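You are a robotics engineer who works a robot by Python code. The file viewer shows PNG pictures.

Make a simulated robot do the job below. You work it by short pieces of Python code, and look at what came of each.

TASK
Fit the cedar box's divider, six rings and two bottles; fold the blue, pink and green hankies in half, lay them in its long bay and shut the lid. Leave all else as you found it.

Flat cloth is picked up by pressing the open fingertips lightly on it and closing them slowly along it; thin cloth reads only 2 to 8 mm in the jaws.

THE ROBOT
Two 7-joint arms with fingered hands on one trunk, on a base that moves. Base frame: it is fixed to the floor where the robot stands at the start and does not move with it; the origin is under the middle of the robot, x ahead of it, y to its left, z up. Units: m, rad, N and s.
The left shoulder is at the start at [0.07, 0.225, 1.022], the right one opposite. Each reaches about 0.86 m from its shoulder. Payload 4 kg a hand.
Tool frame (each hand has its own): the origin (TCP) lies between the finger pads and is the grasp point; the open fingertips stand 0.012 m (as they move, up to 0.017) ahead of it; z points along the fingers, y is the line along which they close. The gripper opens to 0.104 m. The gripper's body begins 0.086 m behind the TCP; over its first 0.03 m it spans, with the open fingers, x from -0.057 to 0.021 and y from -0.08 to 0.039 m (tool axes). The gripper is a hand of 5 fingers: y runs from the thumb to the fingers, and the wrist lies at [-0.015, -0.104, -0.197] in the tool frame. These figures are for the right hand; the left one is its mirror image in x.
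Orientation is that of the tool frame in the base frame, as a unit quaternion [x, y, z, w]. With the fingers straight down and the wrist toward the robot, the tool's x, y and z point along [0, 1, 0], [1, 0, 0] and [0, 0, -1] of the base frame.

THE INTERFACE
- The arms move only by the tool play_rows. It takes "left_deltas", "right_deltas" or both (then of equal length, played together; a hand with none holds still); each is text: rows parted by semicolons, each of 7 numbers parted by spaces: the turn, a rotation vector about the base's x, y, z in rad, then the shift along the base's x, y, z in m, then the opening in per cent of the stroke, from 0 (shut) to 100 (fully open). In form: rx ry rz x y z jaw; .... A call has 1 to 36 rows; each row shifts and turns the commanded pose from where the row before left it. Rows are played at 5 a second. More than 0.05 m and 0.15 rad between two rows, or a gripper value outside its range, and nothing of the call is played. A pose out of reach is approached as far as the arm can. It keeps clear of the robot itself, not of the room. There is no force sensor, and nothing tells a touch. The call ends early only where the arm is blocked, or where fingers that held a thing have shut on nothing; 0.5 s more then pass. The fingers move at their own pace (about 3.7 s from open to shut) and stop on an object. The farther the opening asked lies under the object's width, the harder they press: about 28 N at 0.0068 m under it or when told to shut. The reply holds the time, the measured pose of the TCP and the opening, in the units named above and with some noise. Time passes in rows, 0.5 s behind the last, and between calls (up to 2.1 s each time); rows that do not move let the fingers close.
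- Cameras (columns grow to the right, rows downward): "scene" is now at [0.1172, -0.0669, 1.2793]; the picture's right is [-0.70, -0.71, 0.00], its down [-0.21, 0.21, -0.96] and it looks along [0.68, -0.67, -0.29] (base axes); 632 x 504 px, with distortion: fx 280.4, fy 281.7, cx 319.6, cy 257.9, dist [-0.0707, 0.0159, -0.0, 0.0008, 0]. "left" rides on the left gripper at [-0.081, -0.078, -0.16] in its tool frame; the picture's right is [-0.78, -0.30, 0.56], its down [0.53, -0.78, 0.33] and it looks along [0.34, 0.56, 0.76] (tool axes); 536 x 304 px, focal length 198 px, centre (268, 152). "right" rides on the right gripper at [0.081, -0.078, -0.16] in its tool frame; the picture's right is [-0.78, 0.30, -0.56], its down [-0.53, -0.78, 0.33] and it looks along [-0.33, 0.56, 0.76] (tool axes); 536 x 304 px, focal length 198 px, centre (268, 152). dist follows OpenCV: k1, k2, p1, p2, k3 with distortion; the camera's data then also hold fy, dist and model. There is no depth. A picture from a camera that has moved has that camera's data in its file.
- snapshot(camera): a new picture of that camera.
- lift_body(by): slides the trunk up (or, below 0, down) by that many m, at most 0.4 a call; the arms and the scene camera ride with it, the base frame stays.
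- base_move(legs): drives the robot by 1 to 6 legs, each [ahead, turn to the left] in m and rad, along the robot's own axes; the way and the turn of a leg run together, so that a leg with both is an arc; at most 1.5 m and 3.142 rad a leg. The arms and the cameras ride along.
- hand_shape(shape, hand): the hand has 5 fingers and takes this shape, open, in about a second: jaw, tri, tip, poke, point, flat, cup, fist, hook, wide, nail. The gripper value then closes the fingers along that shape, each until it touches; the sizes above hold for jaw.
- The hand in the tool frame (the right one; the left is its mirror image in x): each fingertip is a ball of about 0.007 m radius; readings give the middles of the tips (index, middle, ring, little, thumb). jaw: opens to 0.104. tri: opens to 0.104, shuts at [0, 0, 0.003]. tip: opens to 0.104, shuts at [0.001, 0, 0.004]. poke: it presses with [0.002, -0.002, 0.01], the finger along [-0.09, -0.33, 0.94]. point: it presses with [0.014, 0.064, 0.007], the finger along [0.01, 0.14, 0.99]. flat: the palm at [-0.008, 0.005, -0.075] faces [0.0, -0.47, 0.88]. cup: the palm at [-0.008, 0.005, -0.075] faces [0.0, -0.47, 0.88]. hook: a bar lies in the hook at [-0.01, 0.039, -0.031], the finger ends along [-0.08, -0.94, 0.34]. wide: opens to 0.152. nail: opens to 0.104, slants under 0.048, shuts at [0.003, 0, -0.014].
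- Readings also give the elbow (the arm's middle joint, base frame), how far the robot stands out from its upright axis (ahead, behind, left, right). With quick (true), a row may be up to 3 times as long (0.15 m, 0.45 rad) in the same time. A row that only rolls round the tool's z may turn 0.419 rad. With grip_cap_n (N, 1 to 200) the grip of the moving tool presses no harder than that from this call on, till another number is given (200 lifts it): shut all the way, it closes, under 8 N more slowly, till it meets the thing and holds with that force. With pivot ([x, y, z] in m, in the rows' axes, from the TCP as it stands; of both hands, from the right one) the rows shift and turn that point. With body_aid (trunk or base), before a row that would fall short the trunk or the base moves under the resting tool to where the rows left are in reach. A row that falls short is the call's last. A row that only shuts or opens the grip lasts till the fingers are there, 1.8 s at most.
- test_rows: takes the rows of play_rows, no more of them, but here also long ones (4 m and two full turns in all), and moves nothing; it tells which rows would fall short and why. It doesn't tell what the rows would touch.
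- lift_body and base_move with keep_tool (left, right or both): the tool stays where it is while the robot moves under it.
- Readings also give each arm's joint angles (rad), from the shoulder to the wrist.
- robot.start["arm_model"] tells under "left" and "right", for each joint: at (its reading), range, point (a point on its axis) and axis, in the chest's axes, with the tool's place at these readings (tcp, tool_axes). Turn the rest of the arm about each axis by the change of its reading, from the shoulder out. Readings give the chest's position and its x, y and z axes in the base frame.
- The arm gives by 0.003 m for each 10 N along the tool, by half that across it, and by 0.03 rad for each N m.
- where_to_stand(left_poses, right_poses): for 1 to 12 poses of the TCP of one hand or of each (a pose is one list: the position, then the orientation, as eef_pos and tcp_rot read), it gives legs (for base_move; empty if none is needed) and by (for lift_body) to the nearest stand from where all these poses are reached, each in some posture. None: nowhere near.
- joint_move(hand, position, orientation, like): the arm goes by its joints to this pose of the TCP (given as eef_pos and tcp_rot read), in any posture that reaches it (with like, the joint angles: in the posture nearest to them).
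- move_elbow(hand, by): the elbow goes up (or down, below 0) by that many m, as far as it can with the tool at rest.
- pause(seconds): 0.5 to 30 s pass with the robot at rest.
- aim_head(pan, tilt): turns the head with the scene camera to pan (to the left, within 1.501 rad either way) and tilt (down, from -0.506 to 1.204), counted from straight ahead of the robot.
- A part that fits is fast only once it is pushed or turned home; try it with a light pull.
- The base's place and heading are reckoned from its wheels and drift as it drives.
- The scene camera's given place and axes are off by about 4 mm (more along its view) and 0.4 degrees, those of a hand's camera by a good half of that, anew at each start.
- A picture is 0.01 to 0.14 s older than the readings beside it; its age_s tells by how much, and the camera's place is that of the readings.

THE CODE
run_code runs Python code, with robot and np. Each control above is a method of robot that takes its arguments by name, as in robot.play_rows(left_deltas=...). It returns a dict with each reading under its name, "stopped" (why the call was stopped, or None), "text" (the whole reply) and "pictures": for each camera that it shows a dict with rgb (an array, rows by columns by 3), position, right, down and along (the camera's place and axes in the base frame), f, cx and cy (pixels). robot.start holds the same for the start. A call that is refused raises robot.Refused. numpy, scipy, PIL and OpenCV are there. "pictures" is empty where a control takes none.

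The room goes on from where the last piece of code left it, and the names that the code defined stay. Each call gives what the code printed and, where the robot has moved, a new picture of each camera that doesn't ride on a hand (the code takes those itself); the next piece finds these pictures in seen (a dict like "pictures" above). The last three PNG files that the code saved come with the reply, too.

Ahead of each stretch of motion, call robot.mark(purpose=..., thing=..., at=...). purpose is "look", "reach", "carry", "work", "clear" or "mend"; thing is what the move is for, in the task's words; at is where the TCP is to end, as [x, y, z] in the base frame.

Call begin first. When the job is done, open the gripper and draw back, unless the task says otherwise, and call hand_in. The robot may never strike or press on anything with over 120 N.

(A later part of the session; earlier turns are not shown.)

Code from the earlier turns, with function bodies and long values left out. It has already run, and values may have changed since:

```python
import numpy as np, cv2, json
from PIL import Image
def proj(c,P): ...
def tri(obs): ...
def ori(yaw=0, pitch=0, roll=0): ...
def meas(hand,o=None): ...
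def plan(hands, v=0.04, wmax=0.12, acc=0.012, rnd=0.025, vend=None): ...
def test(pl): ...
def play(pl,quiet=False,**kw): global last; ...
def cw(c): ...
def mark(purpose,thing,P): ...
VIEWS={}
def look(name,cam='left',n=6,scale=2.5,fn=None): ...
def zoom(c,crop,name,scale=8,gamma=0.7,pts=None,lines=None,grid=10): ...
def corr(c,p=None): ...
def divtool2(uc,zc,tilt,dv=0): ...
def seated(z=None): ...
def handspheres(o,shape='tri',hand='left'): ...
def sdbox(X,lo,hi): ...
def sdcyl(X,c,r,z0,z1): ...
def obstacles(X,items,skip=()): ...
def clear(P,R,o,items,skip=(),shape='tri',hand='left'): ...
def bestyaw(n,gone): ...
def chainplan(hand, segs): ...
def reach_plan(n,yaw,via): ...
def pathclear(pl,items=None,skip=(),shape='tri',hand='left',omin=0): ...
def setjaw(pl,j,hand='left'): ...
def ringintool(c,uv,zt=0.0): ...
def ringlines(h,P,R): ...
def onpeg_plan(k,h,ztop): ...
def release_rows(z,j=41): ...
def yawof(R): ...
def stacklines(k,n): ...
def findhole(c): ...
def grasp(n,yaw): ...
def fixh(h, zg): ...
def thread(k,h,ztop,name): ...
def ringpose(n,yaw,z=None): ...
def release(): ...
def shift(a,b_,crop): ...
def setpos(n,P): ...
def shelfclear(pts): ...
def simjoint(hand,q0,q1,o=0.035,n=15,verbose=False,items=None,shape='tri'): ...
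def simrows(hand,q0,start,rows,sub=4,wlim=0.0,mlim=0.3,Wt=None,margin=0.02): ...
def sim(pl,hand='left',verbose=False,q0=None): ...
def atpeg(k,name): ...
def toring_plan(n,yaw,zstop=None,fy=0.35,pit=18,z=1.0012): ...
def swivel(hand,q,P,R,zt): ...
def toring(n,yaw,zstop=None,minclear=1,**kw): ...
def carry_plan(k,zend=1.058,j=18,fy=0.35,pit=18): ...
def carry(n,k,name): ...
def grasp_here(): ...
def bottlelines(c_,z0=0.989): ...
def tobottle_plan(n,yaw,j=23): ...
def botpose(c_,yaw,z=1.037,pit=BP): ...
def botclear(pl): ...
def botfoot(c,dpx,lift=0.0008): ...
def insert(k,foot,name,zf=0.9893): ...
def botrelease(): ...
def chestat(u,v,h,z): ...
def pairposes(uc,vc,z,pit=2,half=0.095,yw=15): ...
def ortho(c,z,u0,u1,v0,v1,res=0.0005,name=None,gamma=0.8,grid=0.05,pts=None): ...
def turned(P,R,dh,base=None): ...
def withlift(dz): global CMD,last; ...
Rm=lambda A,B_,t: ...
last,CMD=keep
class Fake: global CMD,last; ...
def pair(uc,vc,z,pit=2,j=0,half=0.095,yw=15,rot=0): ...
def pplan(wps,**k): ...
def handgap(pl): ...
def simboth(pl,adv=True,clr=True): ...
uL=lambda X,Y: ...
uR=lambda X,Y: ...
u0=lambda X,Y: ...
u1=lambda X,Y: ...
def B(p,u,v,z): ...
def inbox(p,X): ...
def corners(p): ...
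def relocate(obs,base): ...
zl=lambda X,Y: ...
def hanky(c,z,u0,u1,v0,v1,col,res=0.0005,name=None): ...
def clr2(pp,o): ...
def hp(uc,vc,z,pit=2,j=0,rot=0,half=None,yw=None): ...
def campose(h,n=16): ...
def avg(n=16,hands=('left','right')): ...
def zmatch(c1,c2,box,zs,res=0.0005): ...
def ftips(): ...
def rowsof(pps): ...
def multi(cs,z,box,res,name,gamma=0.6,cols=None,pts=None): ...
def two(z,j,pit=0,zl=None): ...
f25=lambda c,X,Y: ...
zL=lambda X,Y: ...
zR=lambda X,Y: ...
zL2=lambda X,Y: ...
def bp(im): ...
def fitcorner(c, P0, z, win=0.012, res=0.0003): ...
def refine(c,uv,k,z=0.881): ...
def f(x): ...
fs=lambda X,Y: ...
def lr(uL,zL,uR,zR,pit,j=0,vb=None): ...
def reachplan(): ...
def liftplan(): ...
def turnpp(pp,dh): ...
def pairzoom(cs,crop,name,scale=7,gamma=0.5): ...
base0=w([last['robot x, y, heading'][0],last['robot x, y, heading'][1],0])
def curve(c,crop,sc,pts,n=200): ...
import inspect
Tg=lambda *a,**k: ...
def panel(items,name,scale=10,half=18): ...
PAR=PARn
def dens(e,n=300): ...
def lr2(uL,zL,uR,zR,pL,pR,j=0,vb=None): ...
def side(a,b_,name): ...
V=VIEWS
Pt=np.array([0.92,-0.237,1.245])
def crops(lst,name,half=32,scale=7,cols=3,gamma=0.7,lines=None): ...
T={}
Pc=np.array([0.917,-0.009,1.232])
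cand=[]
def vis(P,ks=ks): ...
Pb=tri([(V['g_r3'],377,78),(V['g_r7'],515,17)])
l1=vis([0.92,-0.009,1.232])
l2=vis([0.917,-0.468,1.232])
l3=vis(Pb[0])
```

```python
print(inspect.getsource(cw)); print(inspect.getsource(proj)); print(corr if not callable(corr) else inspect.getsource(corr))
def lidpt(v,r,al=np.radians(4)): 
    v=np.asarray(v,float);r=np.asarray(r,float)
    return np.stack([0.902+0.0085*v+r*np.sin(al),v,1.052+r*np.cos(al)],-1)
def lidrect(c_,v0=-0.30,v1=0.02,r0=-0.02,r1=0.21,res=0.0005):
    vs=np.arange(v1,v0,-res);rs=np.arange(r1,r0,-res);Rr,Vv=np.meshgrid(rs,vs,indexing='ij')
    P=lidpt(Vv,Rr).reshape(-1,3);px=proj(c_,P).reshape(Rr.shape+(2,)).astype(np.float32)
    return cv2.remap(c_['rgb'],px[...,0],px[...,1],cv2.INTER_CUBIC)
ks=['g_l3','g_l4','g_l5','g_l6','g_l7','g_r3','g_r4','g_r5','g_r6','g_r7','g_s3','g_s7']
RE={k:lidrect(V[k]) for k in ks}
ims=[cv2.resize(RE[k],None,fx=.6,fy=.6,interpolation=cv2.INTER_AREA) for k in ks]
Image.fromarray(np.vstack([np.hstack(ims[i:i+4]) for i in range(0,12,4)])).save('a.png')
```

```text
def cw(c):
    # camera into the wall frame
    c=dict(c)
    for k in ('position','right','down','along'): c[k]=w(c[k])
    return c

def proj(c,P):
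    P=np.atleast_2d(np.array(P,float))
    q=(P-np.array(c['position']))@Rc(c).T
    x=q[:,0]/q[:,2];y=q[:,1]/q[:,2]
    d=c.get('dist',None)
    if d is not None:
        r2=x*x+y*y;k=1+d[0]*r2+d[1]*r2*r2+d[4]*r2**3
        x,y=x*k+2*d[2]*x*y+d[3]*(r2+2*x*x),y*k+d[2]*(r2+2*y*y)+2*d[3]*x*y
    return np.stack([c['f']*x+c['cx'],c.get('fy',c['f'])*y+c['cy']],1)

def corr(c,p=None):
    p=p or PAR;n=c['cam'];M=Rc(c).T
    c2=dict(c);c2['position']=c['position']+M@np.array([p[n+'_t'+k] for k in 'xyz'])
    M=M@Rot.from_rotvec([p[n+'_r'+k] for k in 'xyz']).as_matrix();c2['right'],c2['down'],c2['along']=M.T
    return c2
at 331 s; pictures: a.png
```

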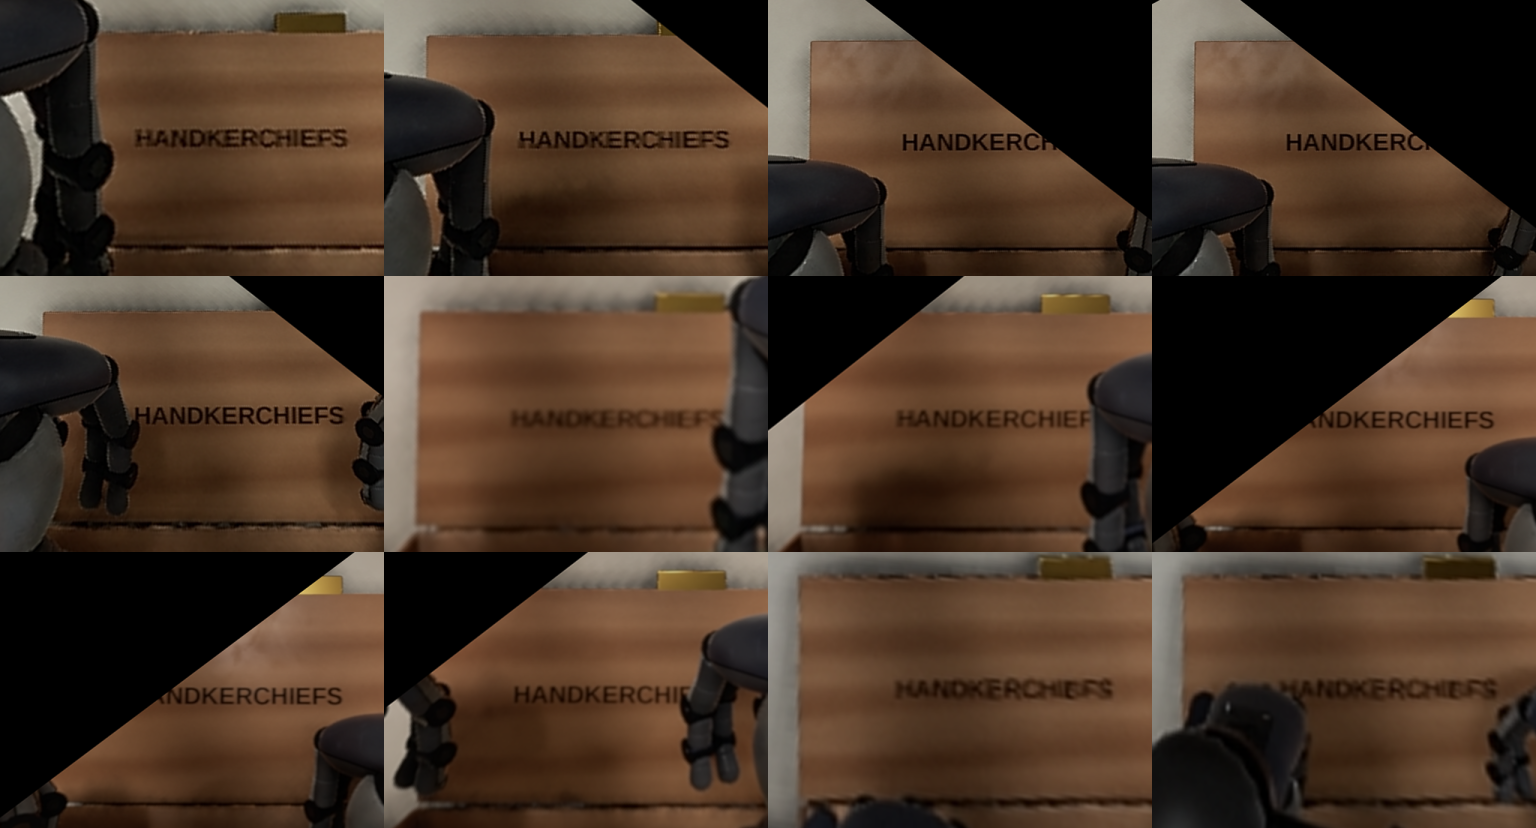

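```python
VC={k:corr(V[k]) for k in ks}
obs=[(VC['g_l3'],'FR',(514.3,43.8),1),(VC['g_l3'],'FL',(287.3,244.5),1),(VC['g_r3'],'BL',(170.8,101.8),1),(VC['g_r3'],'p1',(263.8,241.8),.7),(VC['g_r3'],'p2',(287.8,261.6),.7),(VC['g_r3'],'BR',(313.8,228.3),1),(VC['g_s3'],'BL',(283.7,206),.7)]
PARn=relocate(obs,base0)
for k_ in PAR:
    if k_.split('_')[0] in('left','right','scene'): PARn[k_]=PAR[k_]
print(corners(PARn));PAR=PARn
FO={'TL':[('g_l3',269.8,63.5),('g_r3',294,93.5),('g_r4',340.3,51),('g_r7',332.5,53),('g_s7',360.5,125.5)],
'TR':[('g_l3',290.5,43.5),('g_r3',313.5,113.5),('g_r4',370,84),('g_r7',367,89.5),('g_s7',384.8,124)],
'BL':[('g_l3',274.5,70),('g_r3',289,99),('g_r4',331,60.5),('g_r7',322,64),('g_l4',249,7.8),('g_s7',360.7,133.3)],
'BR':[('g_l3',295.3,50),('g_r4',360.7,93),('g_r7',357,99.3),('g_s7',384.6,131.3)],
'LTL':[('g_l4',154.3,110.8),('g_l5',76.3,67.5),('g_l6',64.7,65.7),('g_l7',149.3,124.8),('g_r3',216.5,31.8)],
'brk':[('g_r3',376.3,78.7),('g_r4',503,22),('g_r7',514.7,17.5)]}
for n,ob in FO.items():
    print(n,*tri([(VC[k],x,y) for k,x,y in ob]),' no scene',tri([(VC[k],x,y) for k,x,y in ob if k[2]!='s'])[0])
RE={k:lidrect(VC[k]) for k in ks}
ims=[cv2.resize(RE[k],None,fx=.6,fy=.6,interpolation=cv2.INTER_AREA) for k in ks]
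Image.fromarray(np.vstack([np.hstack(ims[i:i+4]) for i in range(0,12,4)])).save('a.png')
# lettering patches
def gray(im): g=cv2.cvtColor(im,cv2.COLOR_RGB2GRAY).astype(np.float32);return cv2.GaussianBlur(g,(0,0),1.5)-cv2.GaussianBlur(g,(0,0),12)
ref=gray(RE['g_l7'])
for nm,xc in (('L1',300),('L2',390),('L3',490)):
    tp=ref[232-22:232+22,xc-35:xc+35];ob=[]
    for k in ks:
        g=gray(RE[k])[232-47:232+47,xc-60:xc+60];m=cv2.matchTemplate(g,tp,cv2.TM_CCOEFF_NORMED);y,x=np.unravel_index(m.argmax(),m.shape)
        if m.max()<0.75 or min(x,y)==0 or x==m.shape[1]-1 or y==m.shape[0]-1: continue
        sx=.5*(m[y,x-1]-m[y,x+1])/(m[y,x-1]-2*m[y,x]+m[y,x+1]);sy=.5*(m[y-1,x]-m[y+1,x])/(m[y-1,x]-2*m[y,x]+m[y+1,x])
        X=xc+x+sx-25;Y=232+y+sy-25;uv=proj(VC[k],lidpt(0.02-X*0.0005,0.21-Y*0.0005))[0];ob.append((k,*uv))
    FO[nm]=ob;print(nm,[o[0] for o in ob],*tri([(VC[k],x,y) for k,x,y in ob if k[2]!='s']))
```

```text
dpsi deg 0.16833592230526898 [-0.0003  0.0014] [ 0.31  0.14  0.39  1.06  0.2  -0.81  1.32 -1.28  1.55 -0.68  1.58 -0.63  0.3   0.44 -0.15  0.71]
{'FL': array([ 0.7224, -0.0084,  1.051 ]), 'BL': array([ 0.9004, -0.0101,  1.051 ]), 'FR': array([ 0.718 , -0.4667,  1.051 ]), 'BR': array([ 0.896 , -0.4684,  1.051 ]), 'p1': array([ 0.778 , -0.357 ,  1.0303]), 'p2': array([ 0.7774, -0.421 ,  1.0303])}
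TL [ 0.9312 -0.2114  1.2466] [0.0013, 0.0016, 0.0001, 0.0005, 0.0009]  no scene [ 0.925  -0.2112  1.2468]
TR [ 0.9294 -0.2706  1.246 ] [0.0016, 0.003, 0.0004, 0.0005, 0.0012]  no scene [ 0.9209 -0.2687  1.2463]
BL [ 0.9243 -0.2111  1.2314] [0.0005, 0.0011, 0.0004, 0.0004, 0.0004, 0.0006]  no scene [ 0.9237 -0.211   1.2314]
BR [ 0.9238 -0.2707  1.2317] [0.0003, 0.0005, 0.0003, 0.0006]  no scene [ 0.9246 -0.2708  1.2316]
LTL [ 0.9222 -0.0106  1.2314] [0.0001, 0.0002, 0.0002, 0.0001, 0.0002]  no scene [ 0.9222 -0.0106  1.2314]
brk [ 0.9327 -0.3101  1.3688] [0.0007, 0.0004, 0.0004]  no scene [ 0.9327 -0.3101  1.3688]
L1 ['g_l3', 'g_l4', 'g_l5', 'g_l6', 'g_l7', 'g_r3', 'g_r4', 'g_r7', 'g_s3', 'g_s7'] [ 0.9097 -0.1302  1.1445] [0.0005, 0.0005, 0.0002, 0.0003, 0.0003, 0.0016, 0.0005, 0.0006]
L2 ['g_l3', 'g_l4', 'g_l5', 'g_l6', 'g_l7', 'g_r3', 'g_r4', 'g_r5', 'g_r6', 'g_r7', 'g_s3', 'g_s7'] [ 0.9099 -0.176   1.1443] [0.0005, 0.0004, 0.0004, 0.0005, 0.0003, 0.002, 0.0005, 0.0008, 0.001, 0.0003]
L3 ['g_l3', 'g_l4', 'g_l7', 'g_r4', 'g_r5', 'g_r6'] [ 0.9109 -0.2269  1.144 ] [0.0005, 0.0006, 0.0001, 0.001, 0.0005, 0.0007]
at 331 s; pictures: a.png
```

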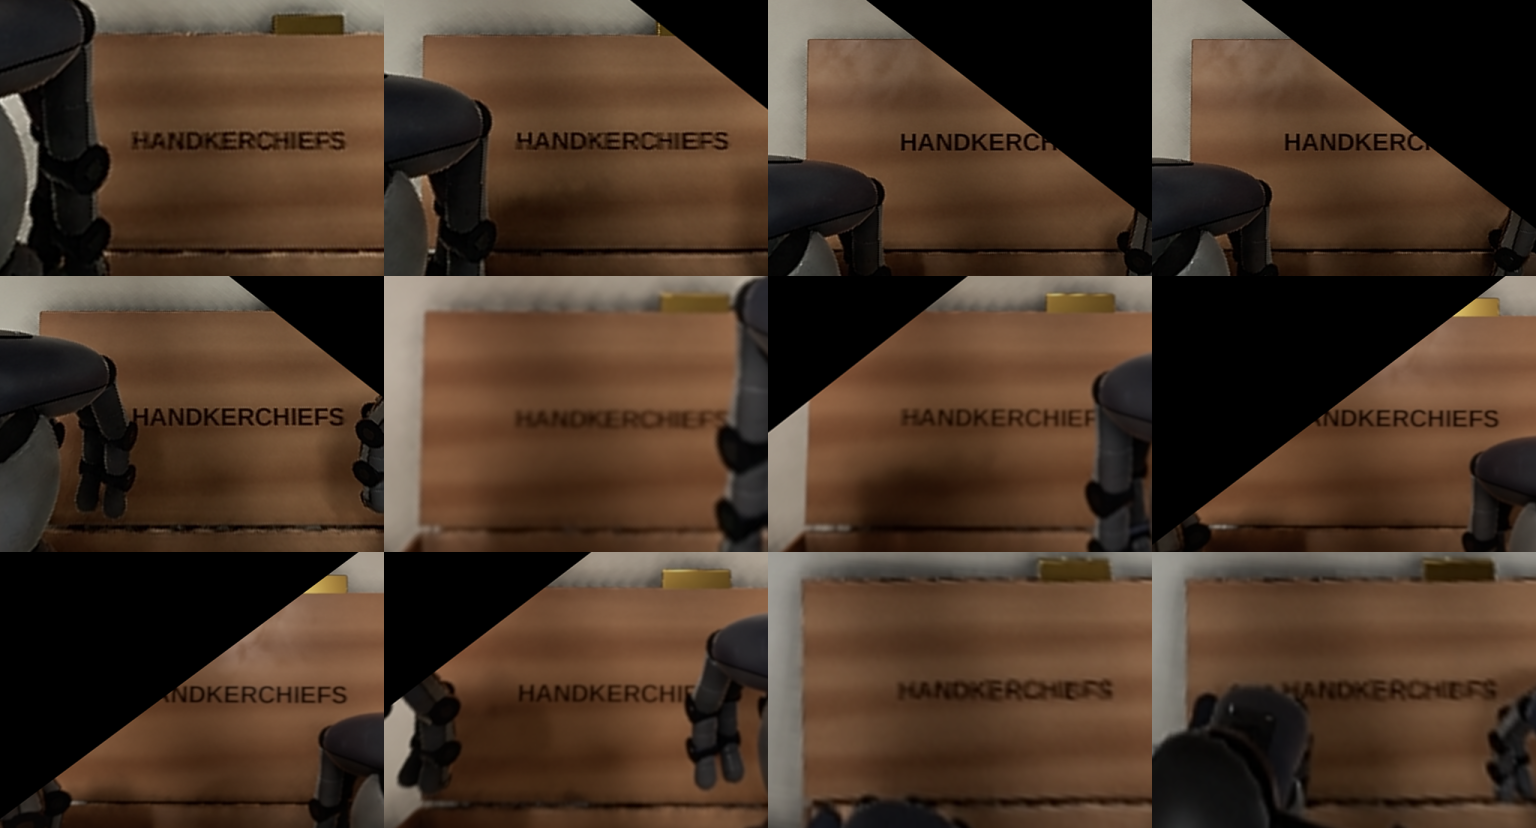

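```python
ftips()
FT=np.array(last['right_fingertips']);print(FT)
HG=np.array([0.900,1.053])
def lidframe(al):
    a=np.radians(al);return np.array([-np.cos(a),np.sin(a)]),np.array([np.sin(a),np.cos(a)])   # radial, outward normal (u,z)
A0=97.6
er,en=lidframe(A0)
for nm,p in (('lettering',(0.910,1.1443)),('top',(0.9218,1.2314)),('tab top',(0.927,1.2465))):
    d=np.array(p)-HG;print(nm,'r',round(d@er,4),'n',round(d@en,4))
N0=-0.0018;TH=0.0074;RL=0.1797;RT=0.1955
def lidclear(P,R,al,o=0.0236):
    S=handspheres(o,'tri','right');X=S[:,:3]@R.T+P;er,en=lidframe(al);d=X[:,[0,2]]-HG
    Q=np.stack([d@er,X[:,1],d@en],1)
    dl=sdbox(Q,[0.002,-0.468,N0],[RL,-0.010,N0+TH])-S[:,3];dt=sdbox(Q,[RL,-0.271,N0+0.001],[RT,-0.211,N0+0.0065])-S[:,3]
    db=sdbox(X,[0.720,-0.468,0.98],[0.898,-0.009,1.051])-S[:,3];dw=0.9327-X[:,0]-S[:,3];ds=sdbox(X,[0.70,-0.5,0.96],[0.93,0.02,0.981])-S[:,3]
    th=(S[:,1]<0)&(np.abs(S[:,0])<0.006)&(S[:,2]>-0.08)
    f=lambda x:round(x.min()*1000,1)
    return dict(th_lid=f(dl[th]),th_tab=f(dt[th]),rest_lid=f(dl[~th]),rest_tab=f(dt[~th]),box=f(db),wall=f(dw),shelf=f(ds))
FING=(FT[0]+FT[1])/2;THUMB=FT[4]
def byfinger(al,r,n,v,pit,j=22):
    er,en=lidframe(al);p=HG+r*er+n*en;R=ori(0,pit);return (np.array([p[0],v,p[1]])-R@[0,FING[1],FING[2]],R,j)
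def bythumb(al,r,v,pit,j=22,n=N0-0.0078):
    er,en=lidframe(al);p=HG+r*er+n*en;R=ori(0,pit);return (np.array([p[0],v,p[1]])-R@[0,THUMB[1],THUMB[2]],R,j)
for pit in (50,55,60,65):
    p=byfinger(A0,RL+0.007,N0+0.0022,-0.297,pit);print(pit,p[0],(FT[:2]@p[1].T+p[0]).round(4).tolist(),lidclear(p[0],p[1],A0))
```

```text
left tips z [1.1282 1.1287 1.1161] tool mm [[-8.7, 19.2, 4.1], [8.7, 19.6, 3.7], [0.5, -19.4, 2.8]]
right tips z [1.1279 1.1275 1.1143] tool mm [[8.8, 18.2, 3.9], [-8.8, 18.1, 4.2], [0.1, -19.6, 3.2]]
[[ 0.0088  0.0182  0.0039]
 [-0.0088  0.0181  0.0042]
 [-0.0244 -0.0077 -0.0564]
 [-0.0356 -0.0081 -0.0615]
 [ 0.0001 -0.0196  0.0032]]
lettering r 0.0918 n -0.0022
top r 0.1797 n -0.002
tab top r 0.1954 n 0.0012
50 [ 0.9103 -0.297   1.2267] [[0.925, -0.2882, 1.2381], [0.9252, -0.3058, 1.2379]] {'th_lid': np.float64(11.8), 'th_tab': np.float64(32.8), 'rest_lid': np.float64(0.6), 'rest_tab': np.float64(11.2), 'box': np.float64(152.4), 'wall': np.float64(0.2), 'shelf': np.float64(222.4)}
55 [ 0.9114 -0.297   1.2255] [[0.925, -0.2882, 1.2381], [0.9252, -0.3058, 1.2379]] {'th_lid': np.float64(9.1), 'th_tab': np.float64(32.6), 'rest_lid': np.float64(0.6), 'rest_tab': np.float64(11.3), 'box': np.float64(148.2), 'wall': np.float64(0.3), 'shelf': np.float64(218.2)}
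60 [ 0.9125 -0.297   1.2243] [[0.925, -0.2882, 1.2381], [0.9252, -0.3058, 1.2379]] {'th_lid': np.float64(6.3), 'th_tab': np.float64(32.4), 'rest_lid': np.float64(0.6), 'rest_tab': np.float64(11.5), 'box': np.float64(136.2), 'wall': np.float64(0.3), 'shelf': np.float64(203.9)}
65 [ 0.9137 -0.297   1.2233] [[0.925, -0.2882, 1.2381], [0.9252, -0.3058, 1.2379]] {'th_lid': np.float64(3.3), 'th_tab': np.float64(32.2), 'rest_lid': np.float64(0.6), 'rest_tab': np.float64(11.5), 'box': np.float64(115.8), 'wall': np.float64(0.4), 'shelf': np.float64(183.4)}
at 331 s; pictures: none, as the robot has not moved
```

```python
VF=-0.297;NF=N0+0.0016
pre=byfinger(A0-3,RL+0.007+0.012,NF,VF,60)
mid=(np.array([0.845,-0.285,1.205]),ori(6,46),22)
Lrest=(np.array([0.585,0.13,1.15]),ori(-35,30),100)
Lmid=(np.array([0.67,0.05,1.15]),ori(-28,26),75)
pl1=plan({'right':[mid,pre],'left':[Lmid,Lrest]},v=0.03,acc=0.006,vend=0.004)
touch=byfinger(A0,RL+0.005,NF,VF,60)
def arcwps():
    out=[]
    for al,r,v,pit in [(68,0.163,-0.292,65),(58,0.169,-0.280,65),(48,0.173,-0.266,64),(38,0.177,-0.254,63),(28,0.184,-0.246,62),(18,0.189,-0.243,61),(9,0.1905,-0.243,60),(0,0.191,-0.243,60)]:
        out.append((al,bythumb(al,r,v,pit)))
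    return out
with Fake():
    for h in pl1: sim(pl1,h)
    print(handgap(pl1),len(pl1['left']))
    for r in pl1['right'][-5:]: print(np.round(r[0],3),{k:float(v) for k,v in lidclear(r[0],r[1],A0).items()})
    pathclear({'left':pl1['left']},hand='left')
    simboth(pl1,clr=False)
    pl2=plan({'right':[byfinger(A0,RL+0.012,NF,VF,60),touch]},v=0.006,acc=0.002,rnd=0.003);simboth(pl2,clr=False)
    pl3=plan({'right':[byfinger(a,RL+0.005,NF,VF,60+(A0-a)*0.28) for a in (93,88,83,80)]+[byfinger(77,RL+0.012,NF,VF,65.5)]},v=0.008,acc=0.002,rnd=0.003);simboth(pl3,clr=False)
    e=pl3['right'][-1];print('thumb',e[0]+e[1]@THUMB)
    for al in (80,76,74,73,72): print(al,{k:float(v) for k,v in lidclear(e[0],e[1],al).items()})
    aw=arcwps()
    for al,p in aw: print(al,np.round(p[0],3),{k:float(v) for k,v in lidclear(p[0],p[1],al).items()})
    pl4=plan({'right':[p for _,p in aw]},v=0.018,acc=0.004,vend=0.002,rnd=0.008);sim(pl4,'right',verbose=True)
```

```text
sim right: end q [ 0.73  0.6  -0.74  1.54 -0.56 -0.4   1.38] elbow [ 0.39 -0.42  1.2 ] zmax 1.33 zmin 1.20 err 0.0002 margin 0.76 (j4 row 7) shelf 0.144 dq 0.12
sim left: end q [ 1.16  1.47 -2.04  2.49 -0.81 -0.65  1.93] elbow [0.42 0.55 1.37] zmax 1.37 zmin 1.14 err 0.0505 margin 0.02 (j4 row 8) shelf 0.141 dq 0.36
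0.063 16
[ 0.884 -0.293  1.227] {'th_lid': 35.8, 'th_tab': 49.1, 'rest_lid': 17.9, 'rest_tab': 22.7, 'box': 149.4, 'wall': 27.0, 'shelf': 219.4}
[ 0.892 -0.295  1.231] {'th_lid': 28.5, 'th_tab': 41.8, 'rest_lid': 14.2, 'rest_tab': 18.4, 'box': 152.5, 'wall': 20.2, 'shelf': 222.5}
[ 0.897 -0.296  1.234] {'th_lid': 23.0, 'th_tab': 36.7, 'rest_lid': 13.2, 'rest_tab': 15.9, 'box': 154.0, 'wall': 15.0, 'shelf': 220.2}
[ 0.901 -0.297  1.236] {'th_lid': 19.2, 'th_tab': 33.5, 'rest_lid': 13.6, 'rest_tab': 14.8, 'box': 151.9, 'wall': 11.5, 'shelf': 218.4}
[ 0.903 -0.297  1.237] {'th_lid': 17.3, 'th_tab': 31.9, 'rest_lid': 14.2, 'rest_tab': 14.6, 'box': 150.8, 'wall': 9.7, 'shelf': 217.5}
clearance [('front', (62, 4)), ('left', (62, 3)), ('lid', (66, 0)), ('wall', (88, 0))] of 16
sim right: end q [ 0.73  0.6  -0.74  1.54 -0.56 -0.4   1.38] elbow [ 0.39 -0.42  1.2 ] zmax 1.33 zmin 1.20 err 0.0002 margin 0.76 (j4 row 7) shelf 0.144 dq 0.12
sim left: end q [ 1.16  1.47 -2.04  2.49 -0.81 -0.65  1.93] elbow [0.42 0.55 1.37] zmax 1.37 zmin 1.14 err 0.0505 margin 0.02 (j4 row 8) shelf 0.141 dq 0.36
handgap 0.063 rows 16
sim right: end q [ 0.71  0.55 -0.71  1.48 -0.63 -0.35  1.4 ] elbow [ 0.39 -0.4   1.19] zmax 1.20 zmin 1.19 err 0.0001 margin 0.95 (j2 row 5) shelf 0.150 dq 0.02
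sim right: end q [ 0.44  0.58 -0.52  1.72 -0.83 -0.34  1.48] elbow [ 0.33 -0.4   1.15] zmax 1.19 zmin 1.15 err 0.0001 margin 0.79 (j4 row 11) shelf 0.161 dq 0.03
thumb [ 0.8403 -0.2969  1.2057]
80 {'th_lid': 23.6, 'th_tab': 37.4, 'rest_lid': 7.7, 'rest_tab': 14.1, 'box': 136.9, 'wall': 68.8, 'shelf': 195.4}
76 {'th_lid': 12.2, 'th_tab': 29.2, 'rest_lid': 5.5, 'rest_tab': 11.4, 'box': 136.9, 'wall': 68.8, 'shelf': 195.4}
74 {'th_lid': 6.4, 'th_tab': 26.0, 'rest_lid': 6.1, 'rest_tab': 11.8, 'box': 136.9, 'wall': 68.8, 'shelf': 195.4}
73 {'th_lid': 3.5, 'th_tab': 24.7, 'rest_lid': 7.5, 'rest_tab': 12.7, 'box': 136.9, 'wall': 68.8, 'shelf': 195.4}
72 {'th_lid': 0.7, 'th_tab': 23.7, 'rest_lid': 9.3, 'rest_tab': 13.8, 'box': 136.9, 'wall': 68.8, 'shelf': 195.4}
68 [ 0.835 -0.292  1.22 ] {'th_lid': 0.5, 'th_tab': 20.0, 'rest_lid': 9.1, 'rest_tab': 10.6, 'box': 136.9, 'wall': 78.7, 'shelf': 195.7}
58 [ 0.808 -0.28   1.21 ] {'th_lid': 0.3, 'th_tab': 8.1, 'rest_lid': 12.9, 'rest_tab': 10.8, 'box': 127.6, 'wall': 106.4, 'shelf': 196.6}
48 [ 0.783 -0.266  1.194] {'th_lid': 0.0, 'th_tab': 2.5, 'rest_lid': 14.8, 'rest_tab': 14.6, 'box': 111.9, 'wall': 131.0, 'shelf': 181.9}
38 [ 0.761 -0.254  1.173] {'th_lid': -0.3, 'th_tab': 0.9, 'rest_lid': 16.0, 'rest_tab': 16.5, 'box': 91.6, 'wall': 152.9, 'shelf': 161.6}
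28 [ 0.739 -0.246  1.15 ] {'th_lid': 1.4, 'th_tab': 0.5, 'rest_lid': 16.5, 'rest_tab': 17.1, 'box': 69.4, 'wall': 173.9, 'shelf': 138.5}
18 [ 0.724 -0.243  1.121] {'th_lid': 4.9, 'th_tab': 0.3, 'rest_lid': 15.4, 'rest_tab': 16.2, 'box': 44.7, 'wall': 189.1, 'shelf': 110.6}
9 [ 0.717 -0.243  1.092] {'th_lid': 5.9, 'th_tab': 0.1, 'rest_lid': 13.4, 'rest_tab': 14.6, 'box': 18.3, 'wall': 195.5, 'shelf': 82.9}
0 [ 0.716 -0.243  1.062] {'th_lid': 6.1, 'th_tab': 0.0, 'rest_lid': 10.7, 'rest_tab': 13.4, 'box': 4.1, 'wall': 196.8, 'shelf': 53.8}
sim right: end q [-0.08  0.48 -0.46  1.82 -1.66 -0.37  2.04] elbow [ 0.2  -0.35  1.1 ] zmax 1.15 zmin 1.10 err 0.0002 margin 0.53 (j4 row 9) shelf 0.211 dq 0.09
[ 0.43  0.58 -0.53  1.73 -0.83 -0.35  1.47] [ 0.33 -0.4   1.15]
[ 0.41  0.59 -0.53  1.76 -0.83 -0.36  1.47] [ 0.32 -0.4   1.15]
[ 0.38  0.6  -0.52  1.79 -0.84 -0.38  1.47] [ 0.31 -0.4   1.15]
[ 0.33  0.6  -0.51  1.84 -0.86 -0.39  1.47] [ 0.3  -0.4   1.14]
[ 0.29  0.6  -0.51  1.88 -0.88 -0.41  1.47] [ 0.29 -0.4   1.14]
[ 0.24  0.6  -0.51  1.92 -0.9  -0.43  1.47] [ 0.28 -0.4   1.14]
[ 0.19  0.6  -0.51  1.94 -0.93 -0.44  1.48] [ 0.27 -0.4   1.13]
[ 0.14  0.59 -0.5   1.96 -0.97 -0.44  1.49] [ 0.25 -0.39  1.13]
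[ 0.09  0.57 -0.49  1.98 -1.02 -0.43  1.51] [ 0.24 -0.38  1.12]
[ 0.04  0.56 -0.47  1.98 -1.09 -0.41  1.54] [ 0.23 -0.38  1.12]
[-0.01  0.53 -0.45  1.97 -1.17 -0.39  1.59] [ 0.22 -0.37  1.11]
[-0.04  0.51 -0.43  1.95 -1.25 -0.36  1.64] [ 0.21 -0.36  1.11]
[-0.07  0.49 -0.41  1.93 -1.33 -0.34  1.71] [ 0.2  -0.35  1.1 ]
[-0.08  0.47 -0.41  1.9  -1.41 -0.32  1.78] [ 0.2  -0.35  1.1 ]
[-0.09  0.46 -0.41  1.88 -1.5  -0.32  1.87] [ 0.2  -0.34  1.1 ]
[-0.08  0.47 -0.42  1.85 -1.57 -0.33  1.94] [ 0.2  -0.35  1.1 ]
[-0.08  0.47 -0.44  1.84 -1.62 -0.35  1.99] [ 0.2  -0.35  1.1 ]
[-0.08  0.48 -0.45  1.82 -1.64 -0.36  2.02] [ 0.2  -0.35  1.1 ]
[-0.08  0.48 -0.46  1.82 -1.66 -0.37  2.04] [ 0.2  -0.35  1.1 ]
at 331 s; pictures: none, as the robot has not moved
```

```python
for P_,yw,pt in [((0.68,0.16,1.10),-18,30),((0.68,0.16,1.10),-18,40),((0.66,0.16,1.08),-15,35),((0.70,0.16,1.12),-22,38),((0.70,0.18,1.12),-25,45),((0.66,0.18,1.10),-12,45)]:
    Lrest=(np.array(P_),ori(yw,pt),100);Lmid=(np.array(P_)*.6+CMD['left'][0]*.4+[0,0,0.015],ori(yw*.6-18*.4,pt*.6+20*.4),75)
    pl1=plan({'right':[mid,pre],'left':[Lmid,Lrest]},v=0.03,acc=0.006,vend=0.004)
    print(P_,yw,pt,len(pl1['left']),end=' ');sim(pl1,'left')
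```

```text
(0.68, 0.16, 1.1) -18 30 15 sim left: end q [-0.15  1.   -0.47  2.42 -0.25 -0.9   1.13] elbow [0.35 0.5  1.21] zmax 1.21 zmin 1.14 err 0.0002 margin 0.09 (j4 row 14) shelf 0.141 dq 0.09
(0.68, 0.16, 1.1) -18 40 15 sim left: end q [-0.3   0.94 -0.43  2.37 -0.63 -0.75  1.34] elbow [0.32 0.5  1.2 ] zmax 1.20 zmin 1.14 err 0.0002 margin 0.14 (j4 row 13) shelf 0.142 dq 0.10
(0.66, 0.16, 1.08) -15 35 15 sim left: end q [-0.27  0.95 -0.54  2.4  -0.61 -0.89  1.33] elbow [0.33 0.5  1.2 ] zmax 1.20 zmin 1.13 err 0.0002 margin 0.12 (j4 row 14) shelf 0.142 dq 0.10
(0.7, 0.16, 1.12) -22 38 14 sim left: end q [-0.22  1.   -0.36  2.37 -0.35 -0.69  1.18] elbow [0.34 0.51 1.22] zmax 1.22 zmin 1.14 err 0.0002 margin 0.14 (j4 row 13) shelf 0.141 dq 0.10
(0.7, 0.18, 1.12) -25 45 15 sim left: end q [-0.44  0.91 -0.14  2.3  -0.55 -0.4   1.29] elbow [0.29 0.5  1.21] zmax 1.21 zmin 1.14 err 0.0002 margin 0.19 (j4 row 10) shelf 0.141 dq 0.13
(0.66, 0.18, 1.1) -12 45 15 sim left: end q [-0.41  0.96 -0.48  2.39 -0.96 -0.87  1.58] elbow [0.3  0.51 1.21] zmax 1.21 zmin 1.13 err 0.0002 margin 0.12 (j4 row 11) shelf 0.143 dq 0.12
at 331 s; pictures: none, as the robot has not moved
```

```python
for P_,yw,pt in [((0.68,0.13,1.03),-18,35),((0.68,0.12,1.04),-20,45),((0.66,0.12,1.02),-18,40),((0.70,0.13,1.05),-22,42)]:
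    Lrest=(np.array(P_),ori(yw,pt),100);Lmid=(np.array([0.735,0.06,1.11]),ori(yw*.6-18*.4,pt*.6+20*.4),70)
    pl1=plan({'right':[mid,pre],'left':[Lmid,Lrest]},v=0.03,acc=0.006,vend=0.004)
    print(P_,yw,pt,len(pl1['left']),end=' ');sim(pl1,'left');pathclear({'left':pl1['left']},hand='left')
    c_=dict(V['g_l7']);R0=V['g_l7']['tool'][1];P0=V['g_l7']['tool'][0];M=Lrest[1]@R0.T
    c_['position']=Lrest[0]+M@(c_['position']-P0)
    for k_ in('right','down','along'): c_[k_]=M@c_[k_]
    print('   cam',np.round(c_['position'],2),np.round(proj(c_,[[0.924,-0.297,1.238],[0.84,-0.29,1.21],[0.71,-0.24,1.05],[0.72,-0.01,1.05]])).tolist())
```

```text
(0.68, 0.13, 1.03) -18 35 15 sim left: end q [-0.2   0.79 -0.59  2.2  -0.65 -0.74  1.27] elbow [0.32 0.46 1.16] zmax 1.16 zmin 1.13 err 0.0002 margin 0.26 (j4 row 8) shelf 0.142 dq 0.10
clearance [('left', (45, 4)), ('front', (48, 4)), ('lid', (65, 0)), ('wall', (87, 0))] of 15
   cam [0.51 0.1  1.12] [[358.0, -110.0], [401.0, -144.0], [534.0, -73.0], [349.0, 80.0]]
(0.68, 0.12, 1.04) -20 45 14 sim left: end q [-0.31  0.69 -0.51  2.14 -1.03 -0.56  1.49] elbow [0.29 0.45 1.15] zmax 1.15 zmin 1.13 err 0.0002 margin 0.28 (j4 row 7) shelf 0.143 dq 0.14
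clearance [('left', (44, 4)), ('front', (47, 4)), ('lid', (65, 0)), ('wall', (87, 0))] of 14
   cam [0.5 0.1 1.1] [[361.0, -43.0], [395.0, -69.0], [517.0, -22.0], [350.0, 104.0]]
(0.66, 0.12, 1.02) -18 40 15 sim left: end q [-0.3   0.72 -0.59  2.16 -0.96 -0.68  1.44] elbow [0.29 0.45 1.15] zmax 1.15 zmin 1.13 err 0.0002 margin 0.27 (j4 row 8) shelf 0.142 dq 0.13
clearance [('left', (44, 4)), ('front', (47, 4)), ('lid', (65, 0)), ('wall', (87, 0))] of 15
   cam [0.48 0.09 1.09] [[351.0, -75.0], [385.0, -104.0], [500.0, -47.0], [333.0, 86.0]]
(0.7, 0.13, 1.05) -22 42 14 sim left: end q [-0.25  0.76 -0.47  2.16 -0.76 -0.53  1.33] elbow [0.31 0.46 1.16] zmax 1.16 zmin 1.13 err 0.0001 margin 0.28 (j4 row 7) shelf 0.142 dq 0.11
clearance [('left', (44, 4)), ('front', (47, 4)), ('lid', (65, 0)), ('wall', (87, 0))] of 14
   cam [0.52 0.12 1.12] [[362.0, -54.0], [401.0, -81.0], [534.0, -31.0], [367.0, 102.0]]
at 331 s; pictures: none, as the robot has not moved
```

```python
Lrest=(np.array([0.68,0.125,1.04]),ori(-20,40),100);Lmid=(np.array([0.735,0.06,1.11]),ori(-19,32),70)
pl1=plan({'right':[mid,pre],'left':[Lmid,Lrest]},v=0.03,acc=0.006,vend=0.004)
with Fake(): simboth(pl1,clr=False)
test(pl1)
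mark('reach',"cedar box's lid",pre[0])
play(pl1);ftips()
cr=corr(look('lid_r1','right',8,fn=False));cs=corr(look('lid_s1','scene',8,fn=False))
def lidlines(al):
    er,en=lidframe(al);f=lambda r,n,v:np.array([*(HG+r*er+n*en)])[[0,0,1]]*[1,0,1]+[0,v,0]
    L=[[f(RL,N0,-0.010),f(RL,N0,-0.468)],[f(RL,N0+TH,-0.010),f(RL,N0+TH,-0.468)],[f(0,N0,-0.010),f(RL,N0,-0.010)],[f(0,N0,-0.468),f(RL,N0,-0.468)]]
    L+=[[f(RL,N0+.002,-0.211),f(RT,N0+.002,-0.211)],[f(RT,N0+.002,-0.211),f(RT,N0+.002,-0.271)],[f(RL,N0+.002,-0.271),f(RT,N0+.002,-0.271)]]
    return L
def tipsw(h='right'):
    P,R=meas(h);return np.array(last[h+'_fingertips'])[[0,1,4]]@R.T+P
zoom(cr,(0,0,536,304),'a.png',2.5,0.8,grid=50,lines=lidlines(A0),pts=tipsw())
zoom(cr,(170,120,330,260),'b.png',7,0.7,grid=10,pts=tipsw())
zoom(cs,(340,90,470,190),'c.png',9,0.8,grid=10,lines=lidlines(A0),pts=tipsw())
```

```text
sim right: end q [ 0.73  0.6  -0.74  1.54 -0.56 -0.4   1.38] elbow [ 0.39 -0.42  1.2 ] zmax 1.33 zmin 1.20 err 0.0001 margin 0.76 (j4 row 5) shelf 0.144 dq 0.14
sim left: end q [-0.26  0.76 -0.54  2.19 -0.8  -0.64  1.35] elbow [0.31 0.46 1.16] zmax 1.16 zmin 1.13 err 0.0001 margin 0.27 (j4 row 7) shelf 0.143 dq 0.11
handgap 0.064 rows 14
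14 rows: every row is in reach
left fingertips at the last pose, as now bent (base frame): [[0.693, -0.109, 1.049], [0.704, -0.095, 1.049], [0.668, -0.046, 1.078], [0.671, -0.035, 1.083], [0.674, -0.083, 1.025]]
right fingertips at the last pose, as now bent (base frame): [[0.782, -0.557, 1.251], [0.776, -0.574, 1.251], [0.71, -0.57, 1.259], [0.701, -0.578, 1.261], [0.76, -0.56, 1.219]]
t=334.3 right: P [ 0.9034 -0.2968  1.2377] err mm [0.3 0.2 0.3] rot err deg [ 0.2 -0.2  0. ] w 0.0236 elbow [ 0.391 -0.416  1.2  ] q [0.724, 0.595, -0.738, 1.538, -0.564, -0.391, 1.384] chest z 1.4001
t=334.3 left: P [0.6793 0.1257 1.0396] err mm [-0.7  0.7 -0.4] rot err deg [0.2 0.  0. ] w 0.1012 elbow [0.306 0.458 1.158] q [-0.265, 0.757, -0.532, 2.192, -0.794, -0.634, 1.335] chest z 1.4001
left tips z [1.0752 1.0745 0.9996] tool mm [[-9.0, 58.9, 2.8], [9.3, 59.7, 4.4], [-0.5, -60.1, 1.9]]
right tips z [1.2516 1.2513 1.2191] tool mm [[8.8, 18.2, 3.9], [-8.8, 18.1, 4.2], [0.1, -19.6, 3.2]]
at 334 s; pictures: scene, a.png, b.png, c.png
```

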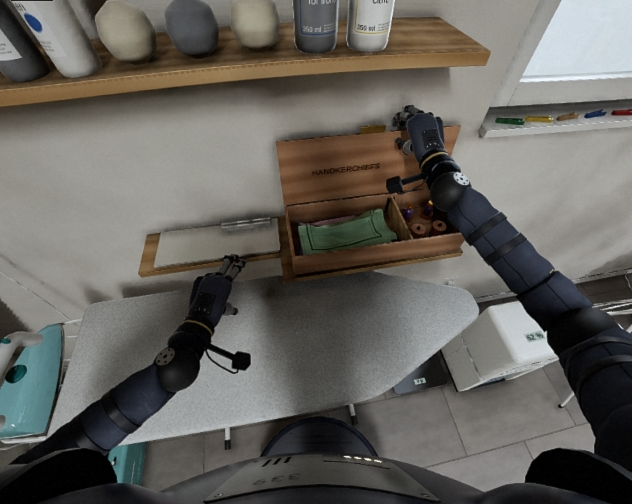

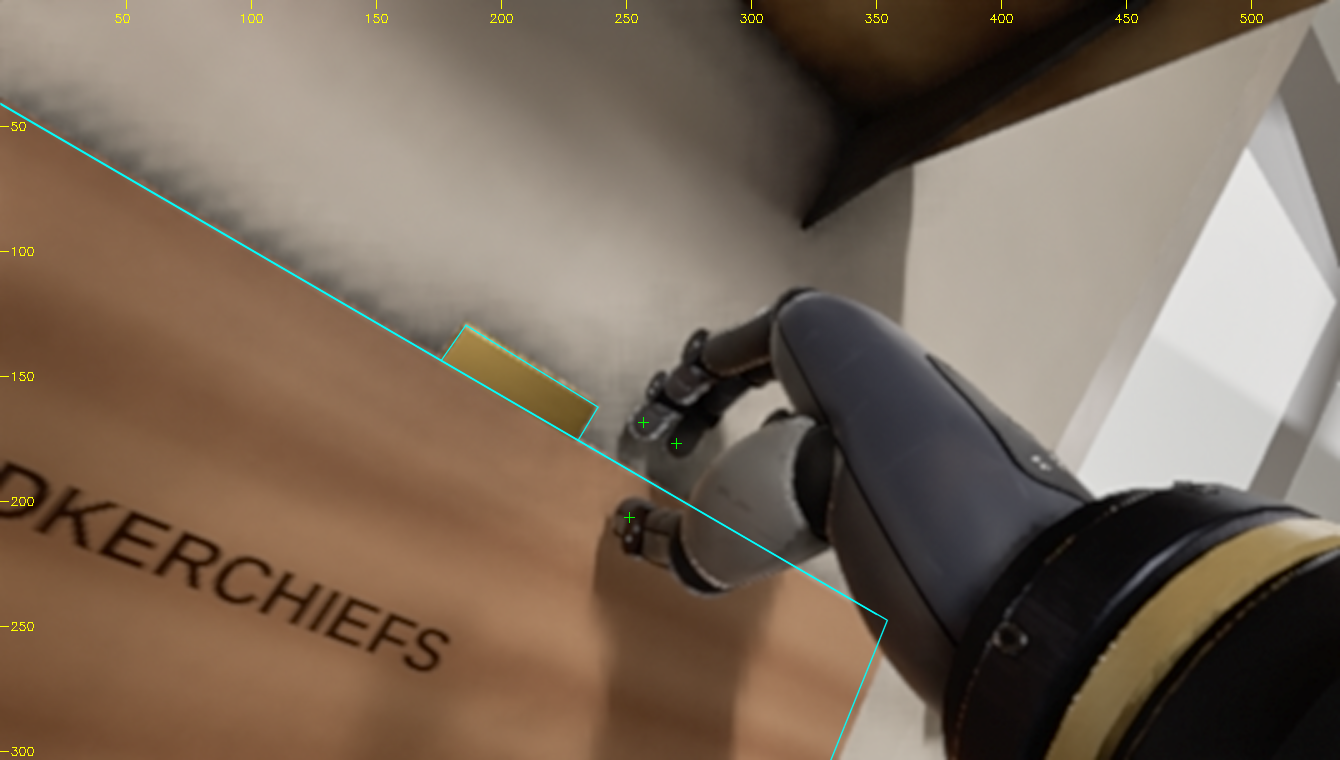

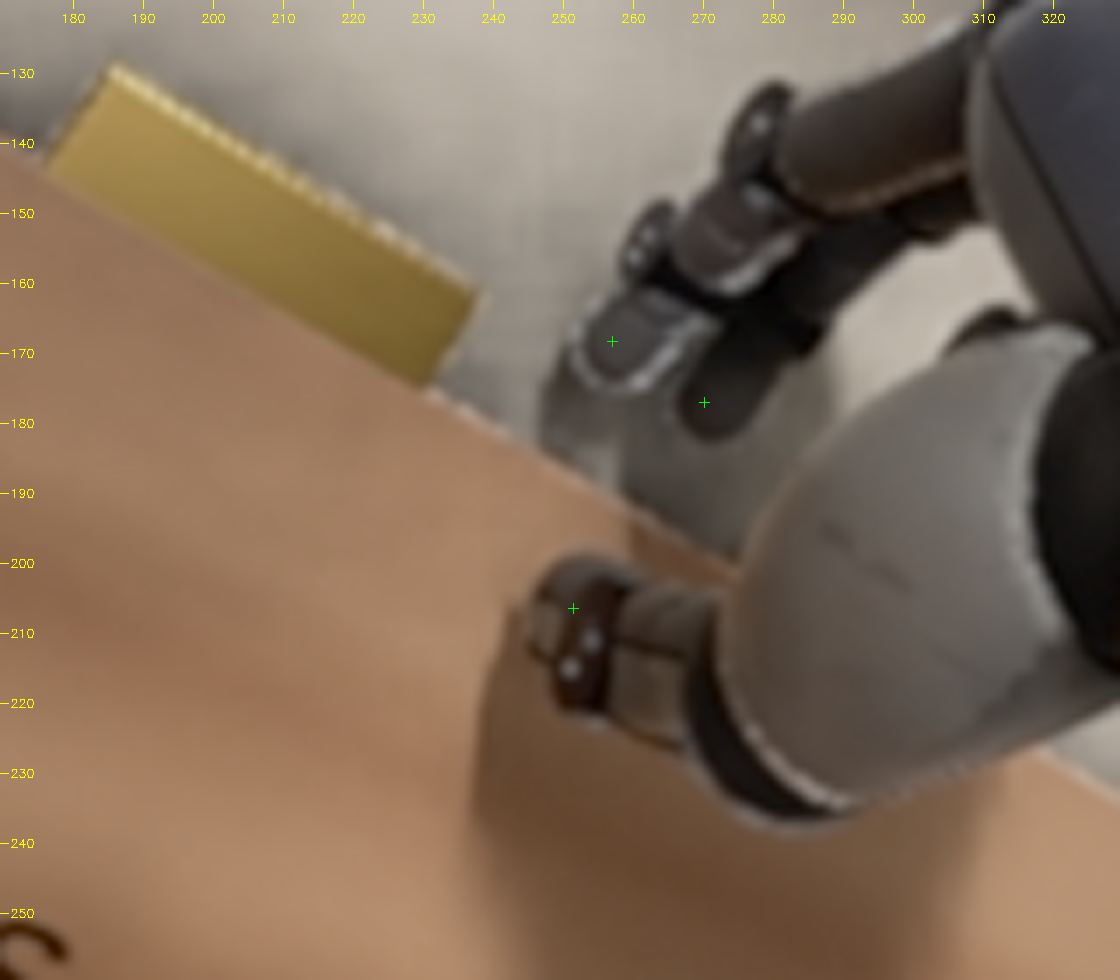

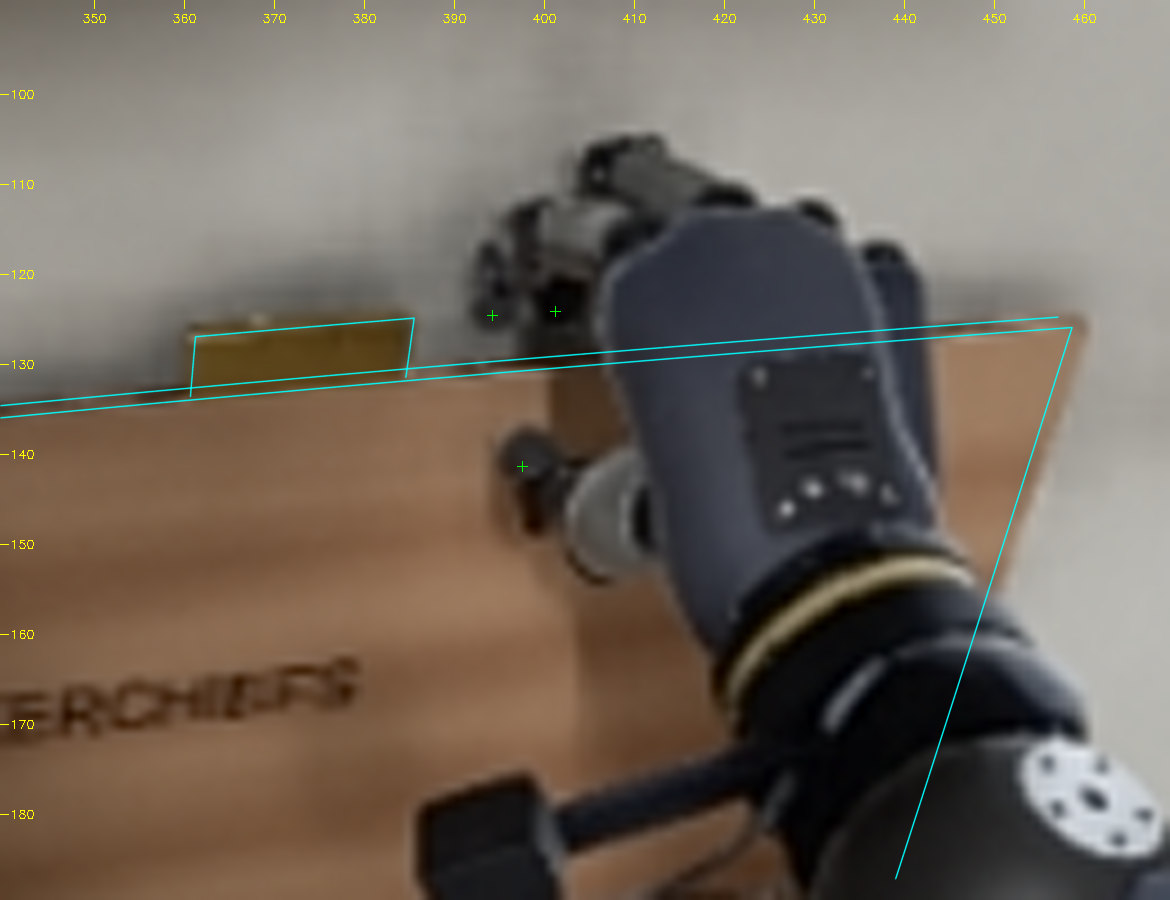

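```python
VC['lid_r1']=cr;VC['lid_s1']=cs
for n,p in {'TL':(186,128.3),'TR':(238.7,161.7),'BL':(176,144),'BR':(230,175),'brk':(321,91)}.items():
    ob=FO[n]+[('lid_r1',*p)]
    print(n,*tri([(VC[k],x,y) for k,x,y in ob if k[2]!='s' and k!='g_r3']))
print('LTR',tri([(cr,354,248),(cs,460,125.5)]))
zoom(cs,(275,180,475,285),'a.png',6,0.7,grid=20)
zoom(cr,(320,220,400,290),'b.png',10,0.8,grid=10,lines=lidlines(A0))
```

```text
TL [ 0.9252 -0.2113  1.2472] [0.0001, 0.0005, 0.0006, 0.001]
TR [ 0.9263 -0.2703  1.2469] [0.0007, 0.0009, 0.0004, 0.0006]
BL [ 0.9247 -0.2113  1.2312] [0.0005, 0.0005, 0.0004, 0.0003, 0.0005]
BR [ 0.9245 -0.2706  1.2315] [0.0002, 0.0003, 0.0005, 0.0006]
brk [ 0.9271 -0.3084  1.3667] [0.0004, 0.0007, 0.0008]
LTR (array([ 0.927 , -0.4749,  1.2297]), [0.0007, 0.0007])
at 334 s; pictures: a.png, b.png
```

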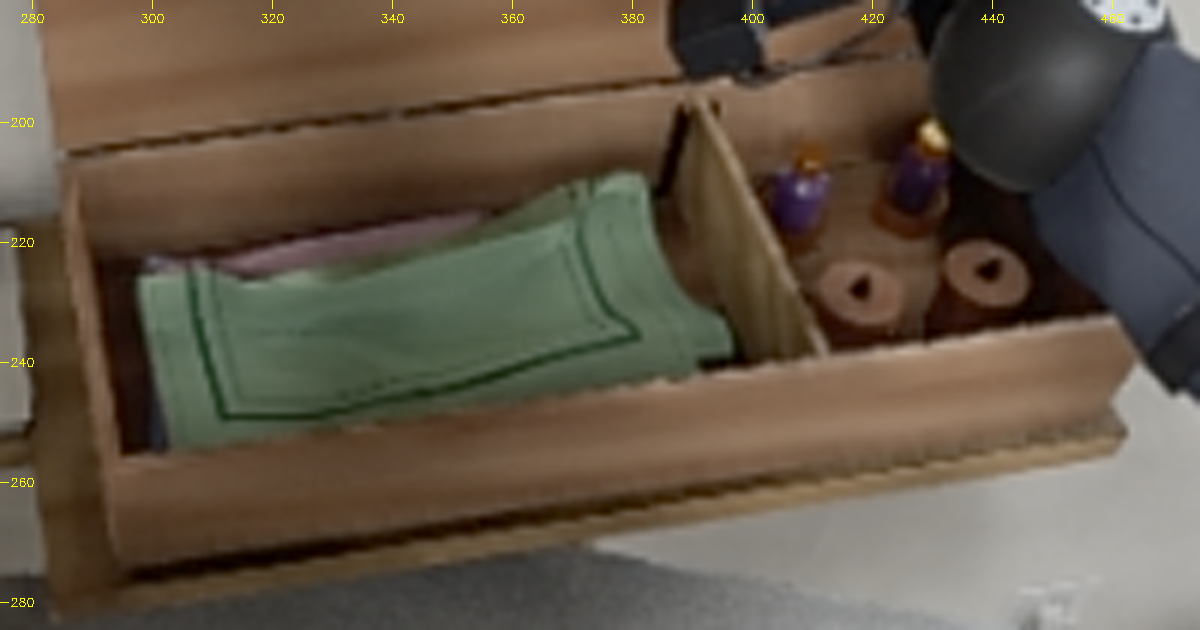

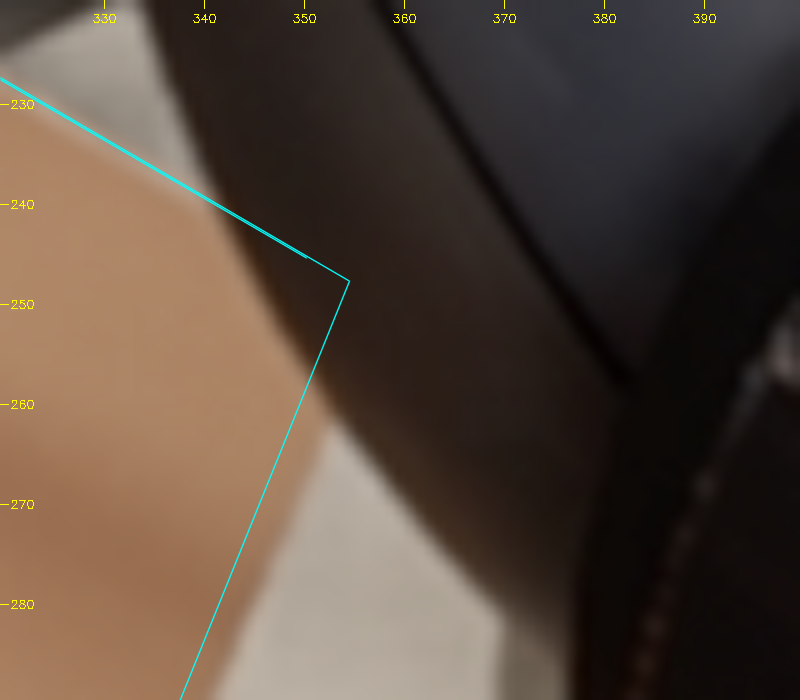

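```python
NF=N0+0.0028
up=byfinger(A0,RL+0.0125,NF-0.001,VF,60);touch=byfinger(A0,RL+0.0052,NF,VF,60)
print((FT[:2]@up[1].T+up[0]).round(4),(FT[:2]@touch[1].T+touch[0]).round(4))
pl2=plan({'right':[up,touch]},v=0.006,acc=0.0025,vend=0.0015,rnd=0.003)
mark('reach',"cedar box's lid",touch[0])
play(pl2);ftips();print(tipsw())
cr=corr(look('lid_r2','right',8,fn=False));cs=corr(look('lid_s2','scene',8,fn=False))
zoom(cr,(170,120,330,260),'b.png',7,0.7,grid=10,pts=tipsw())
zoom(cs,(340,90,470,190),'c.png',9,0.8,grid=10,lines=lidlines(A0),pts=tipsw())
```

```text
[[ 0.9253 -0.2882  1.2436]
 [ 0.9255 -0.3058  1.2434]] [[ 0.9253 -0.2882  1.2363]
 [ 0.9256 -0.3058  1.236 ]]
t=335.9 right: P [ 0.9131 -0.2967  1.223 ] err mm [0.2 0.3 0.5] rot err deg [ 0.  -0.2  0.1] w 0.0236 elbow [ 0.395 -0.401  1.19 ] q [0.705, 0.543, -0.7, 1.47, -0.63, -0.34, 1.395] chest z 1.4001
left tips z [1.0754 1.0747 0.9998] tool mm [[-9.0, 58.9, 2.8], [9.3, 59.7, 4.4], [-0.5, -60.1, 1.9]]
right tips z [1.2377 1.2379 1.2044] tool mm [[9.1, 19.2, 3.9], [-9.4, 19.5, 4.0], [0.1, -19.6, 3.2]]
[[ 0.926  -0.2875  1.2377]
 [ 0.9263 -0.306   1.2379]
 [ 0.9061 -0.2966  1.2044]]
at 336 s; pictures: scene, b.png, c.png
```

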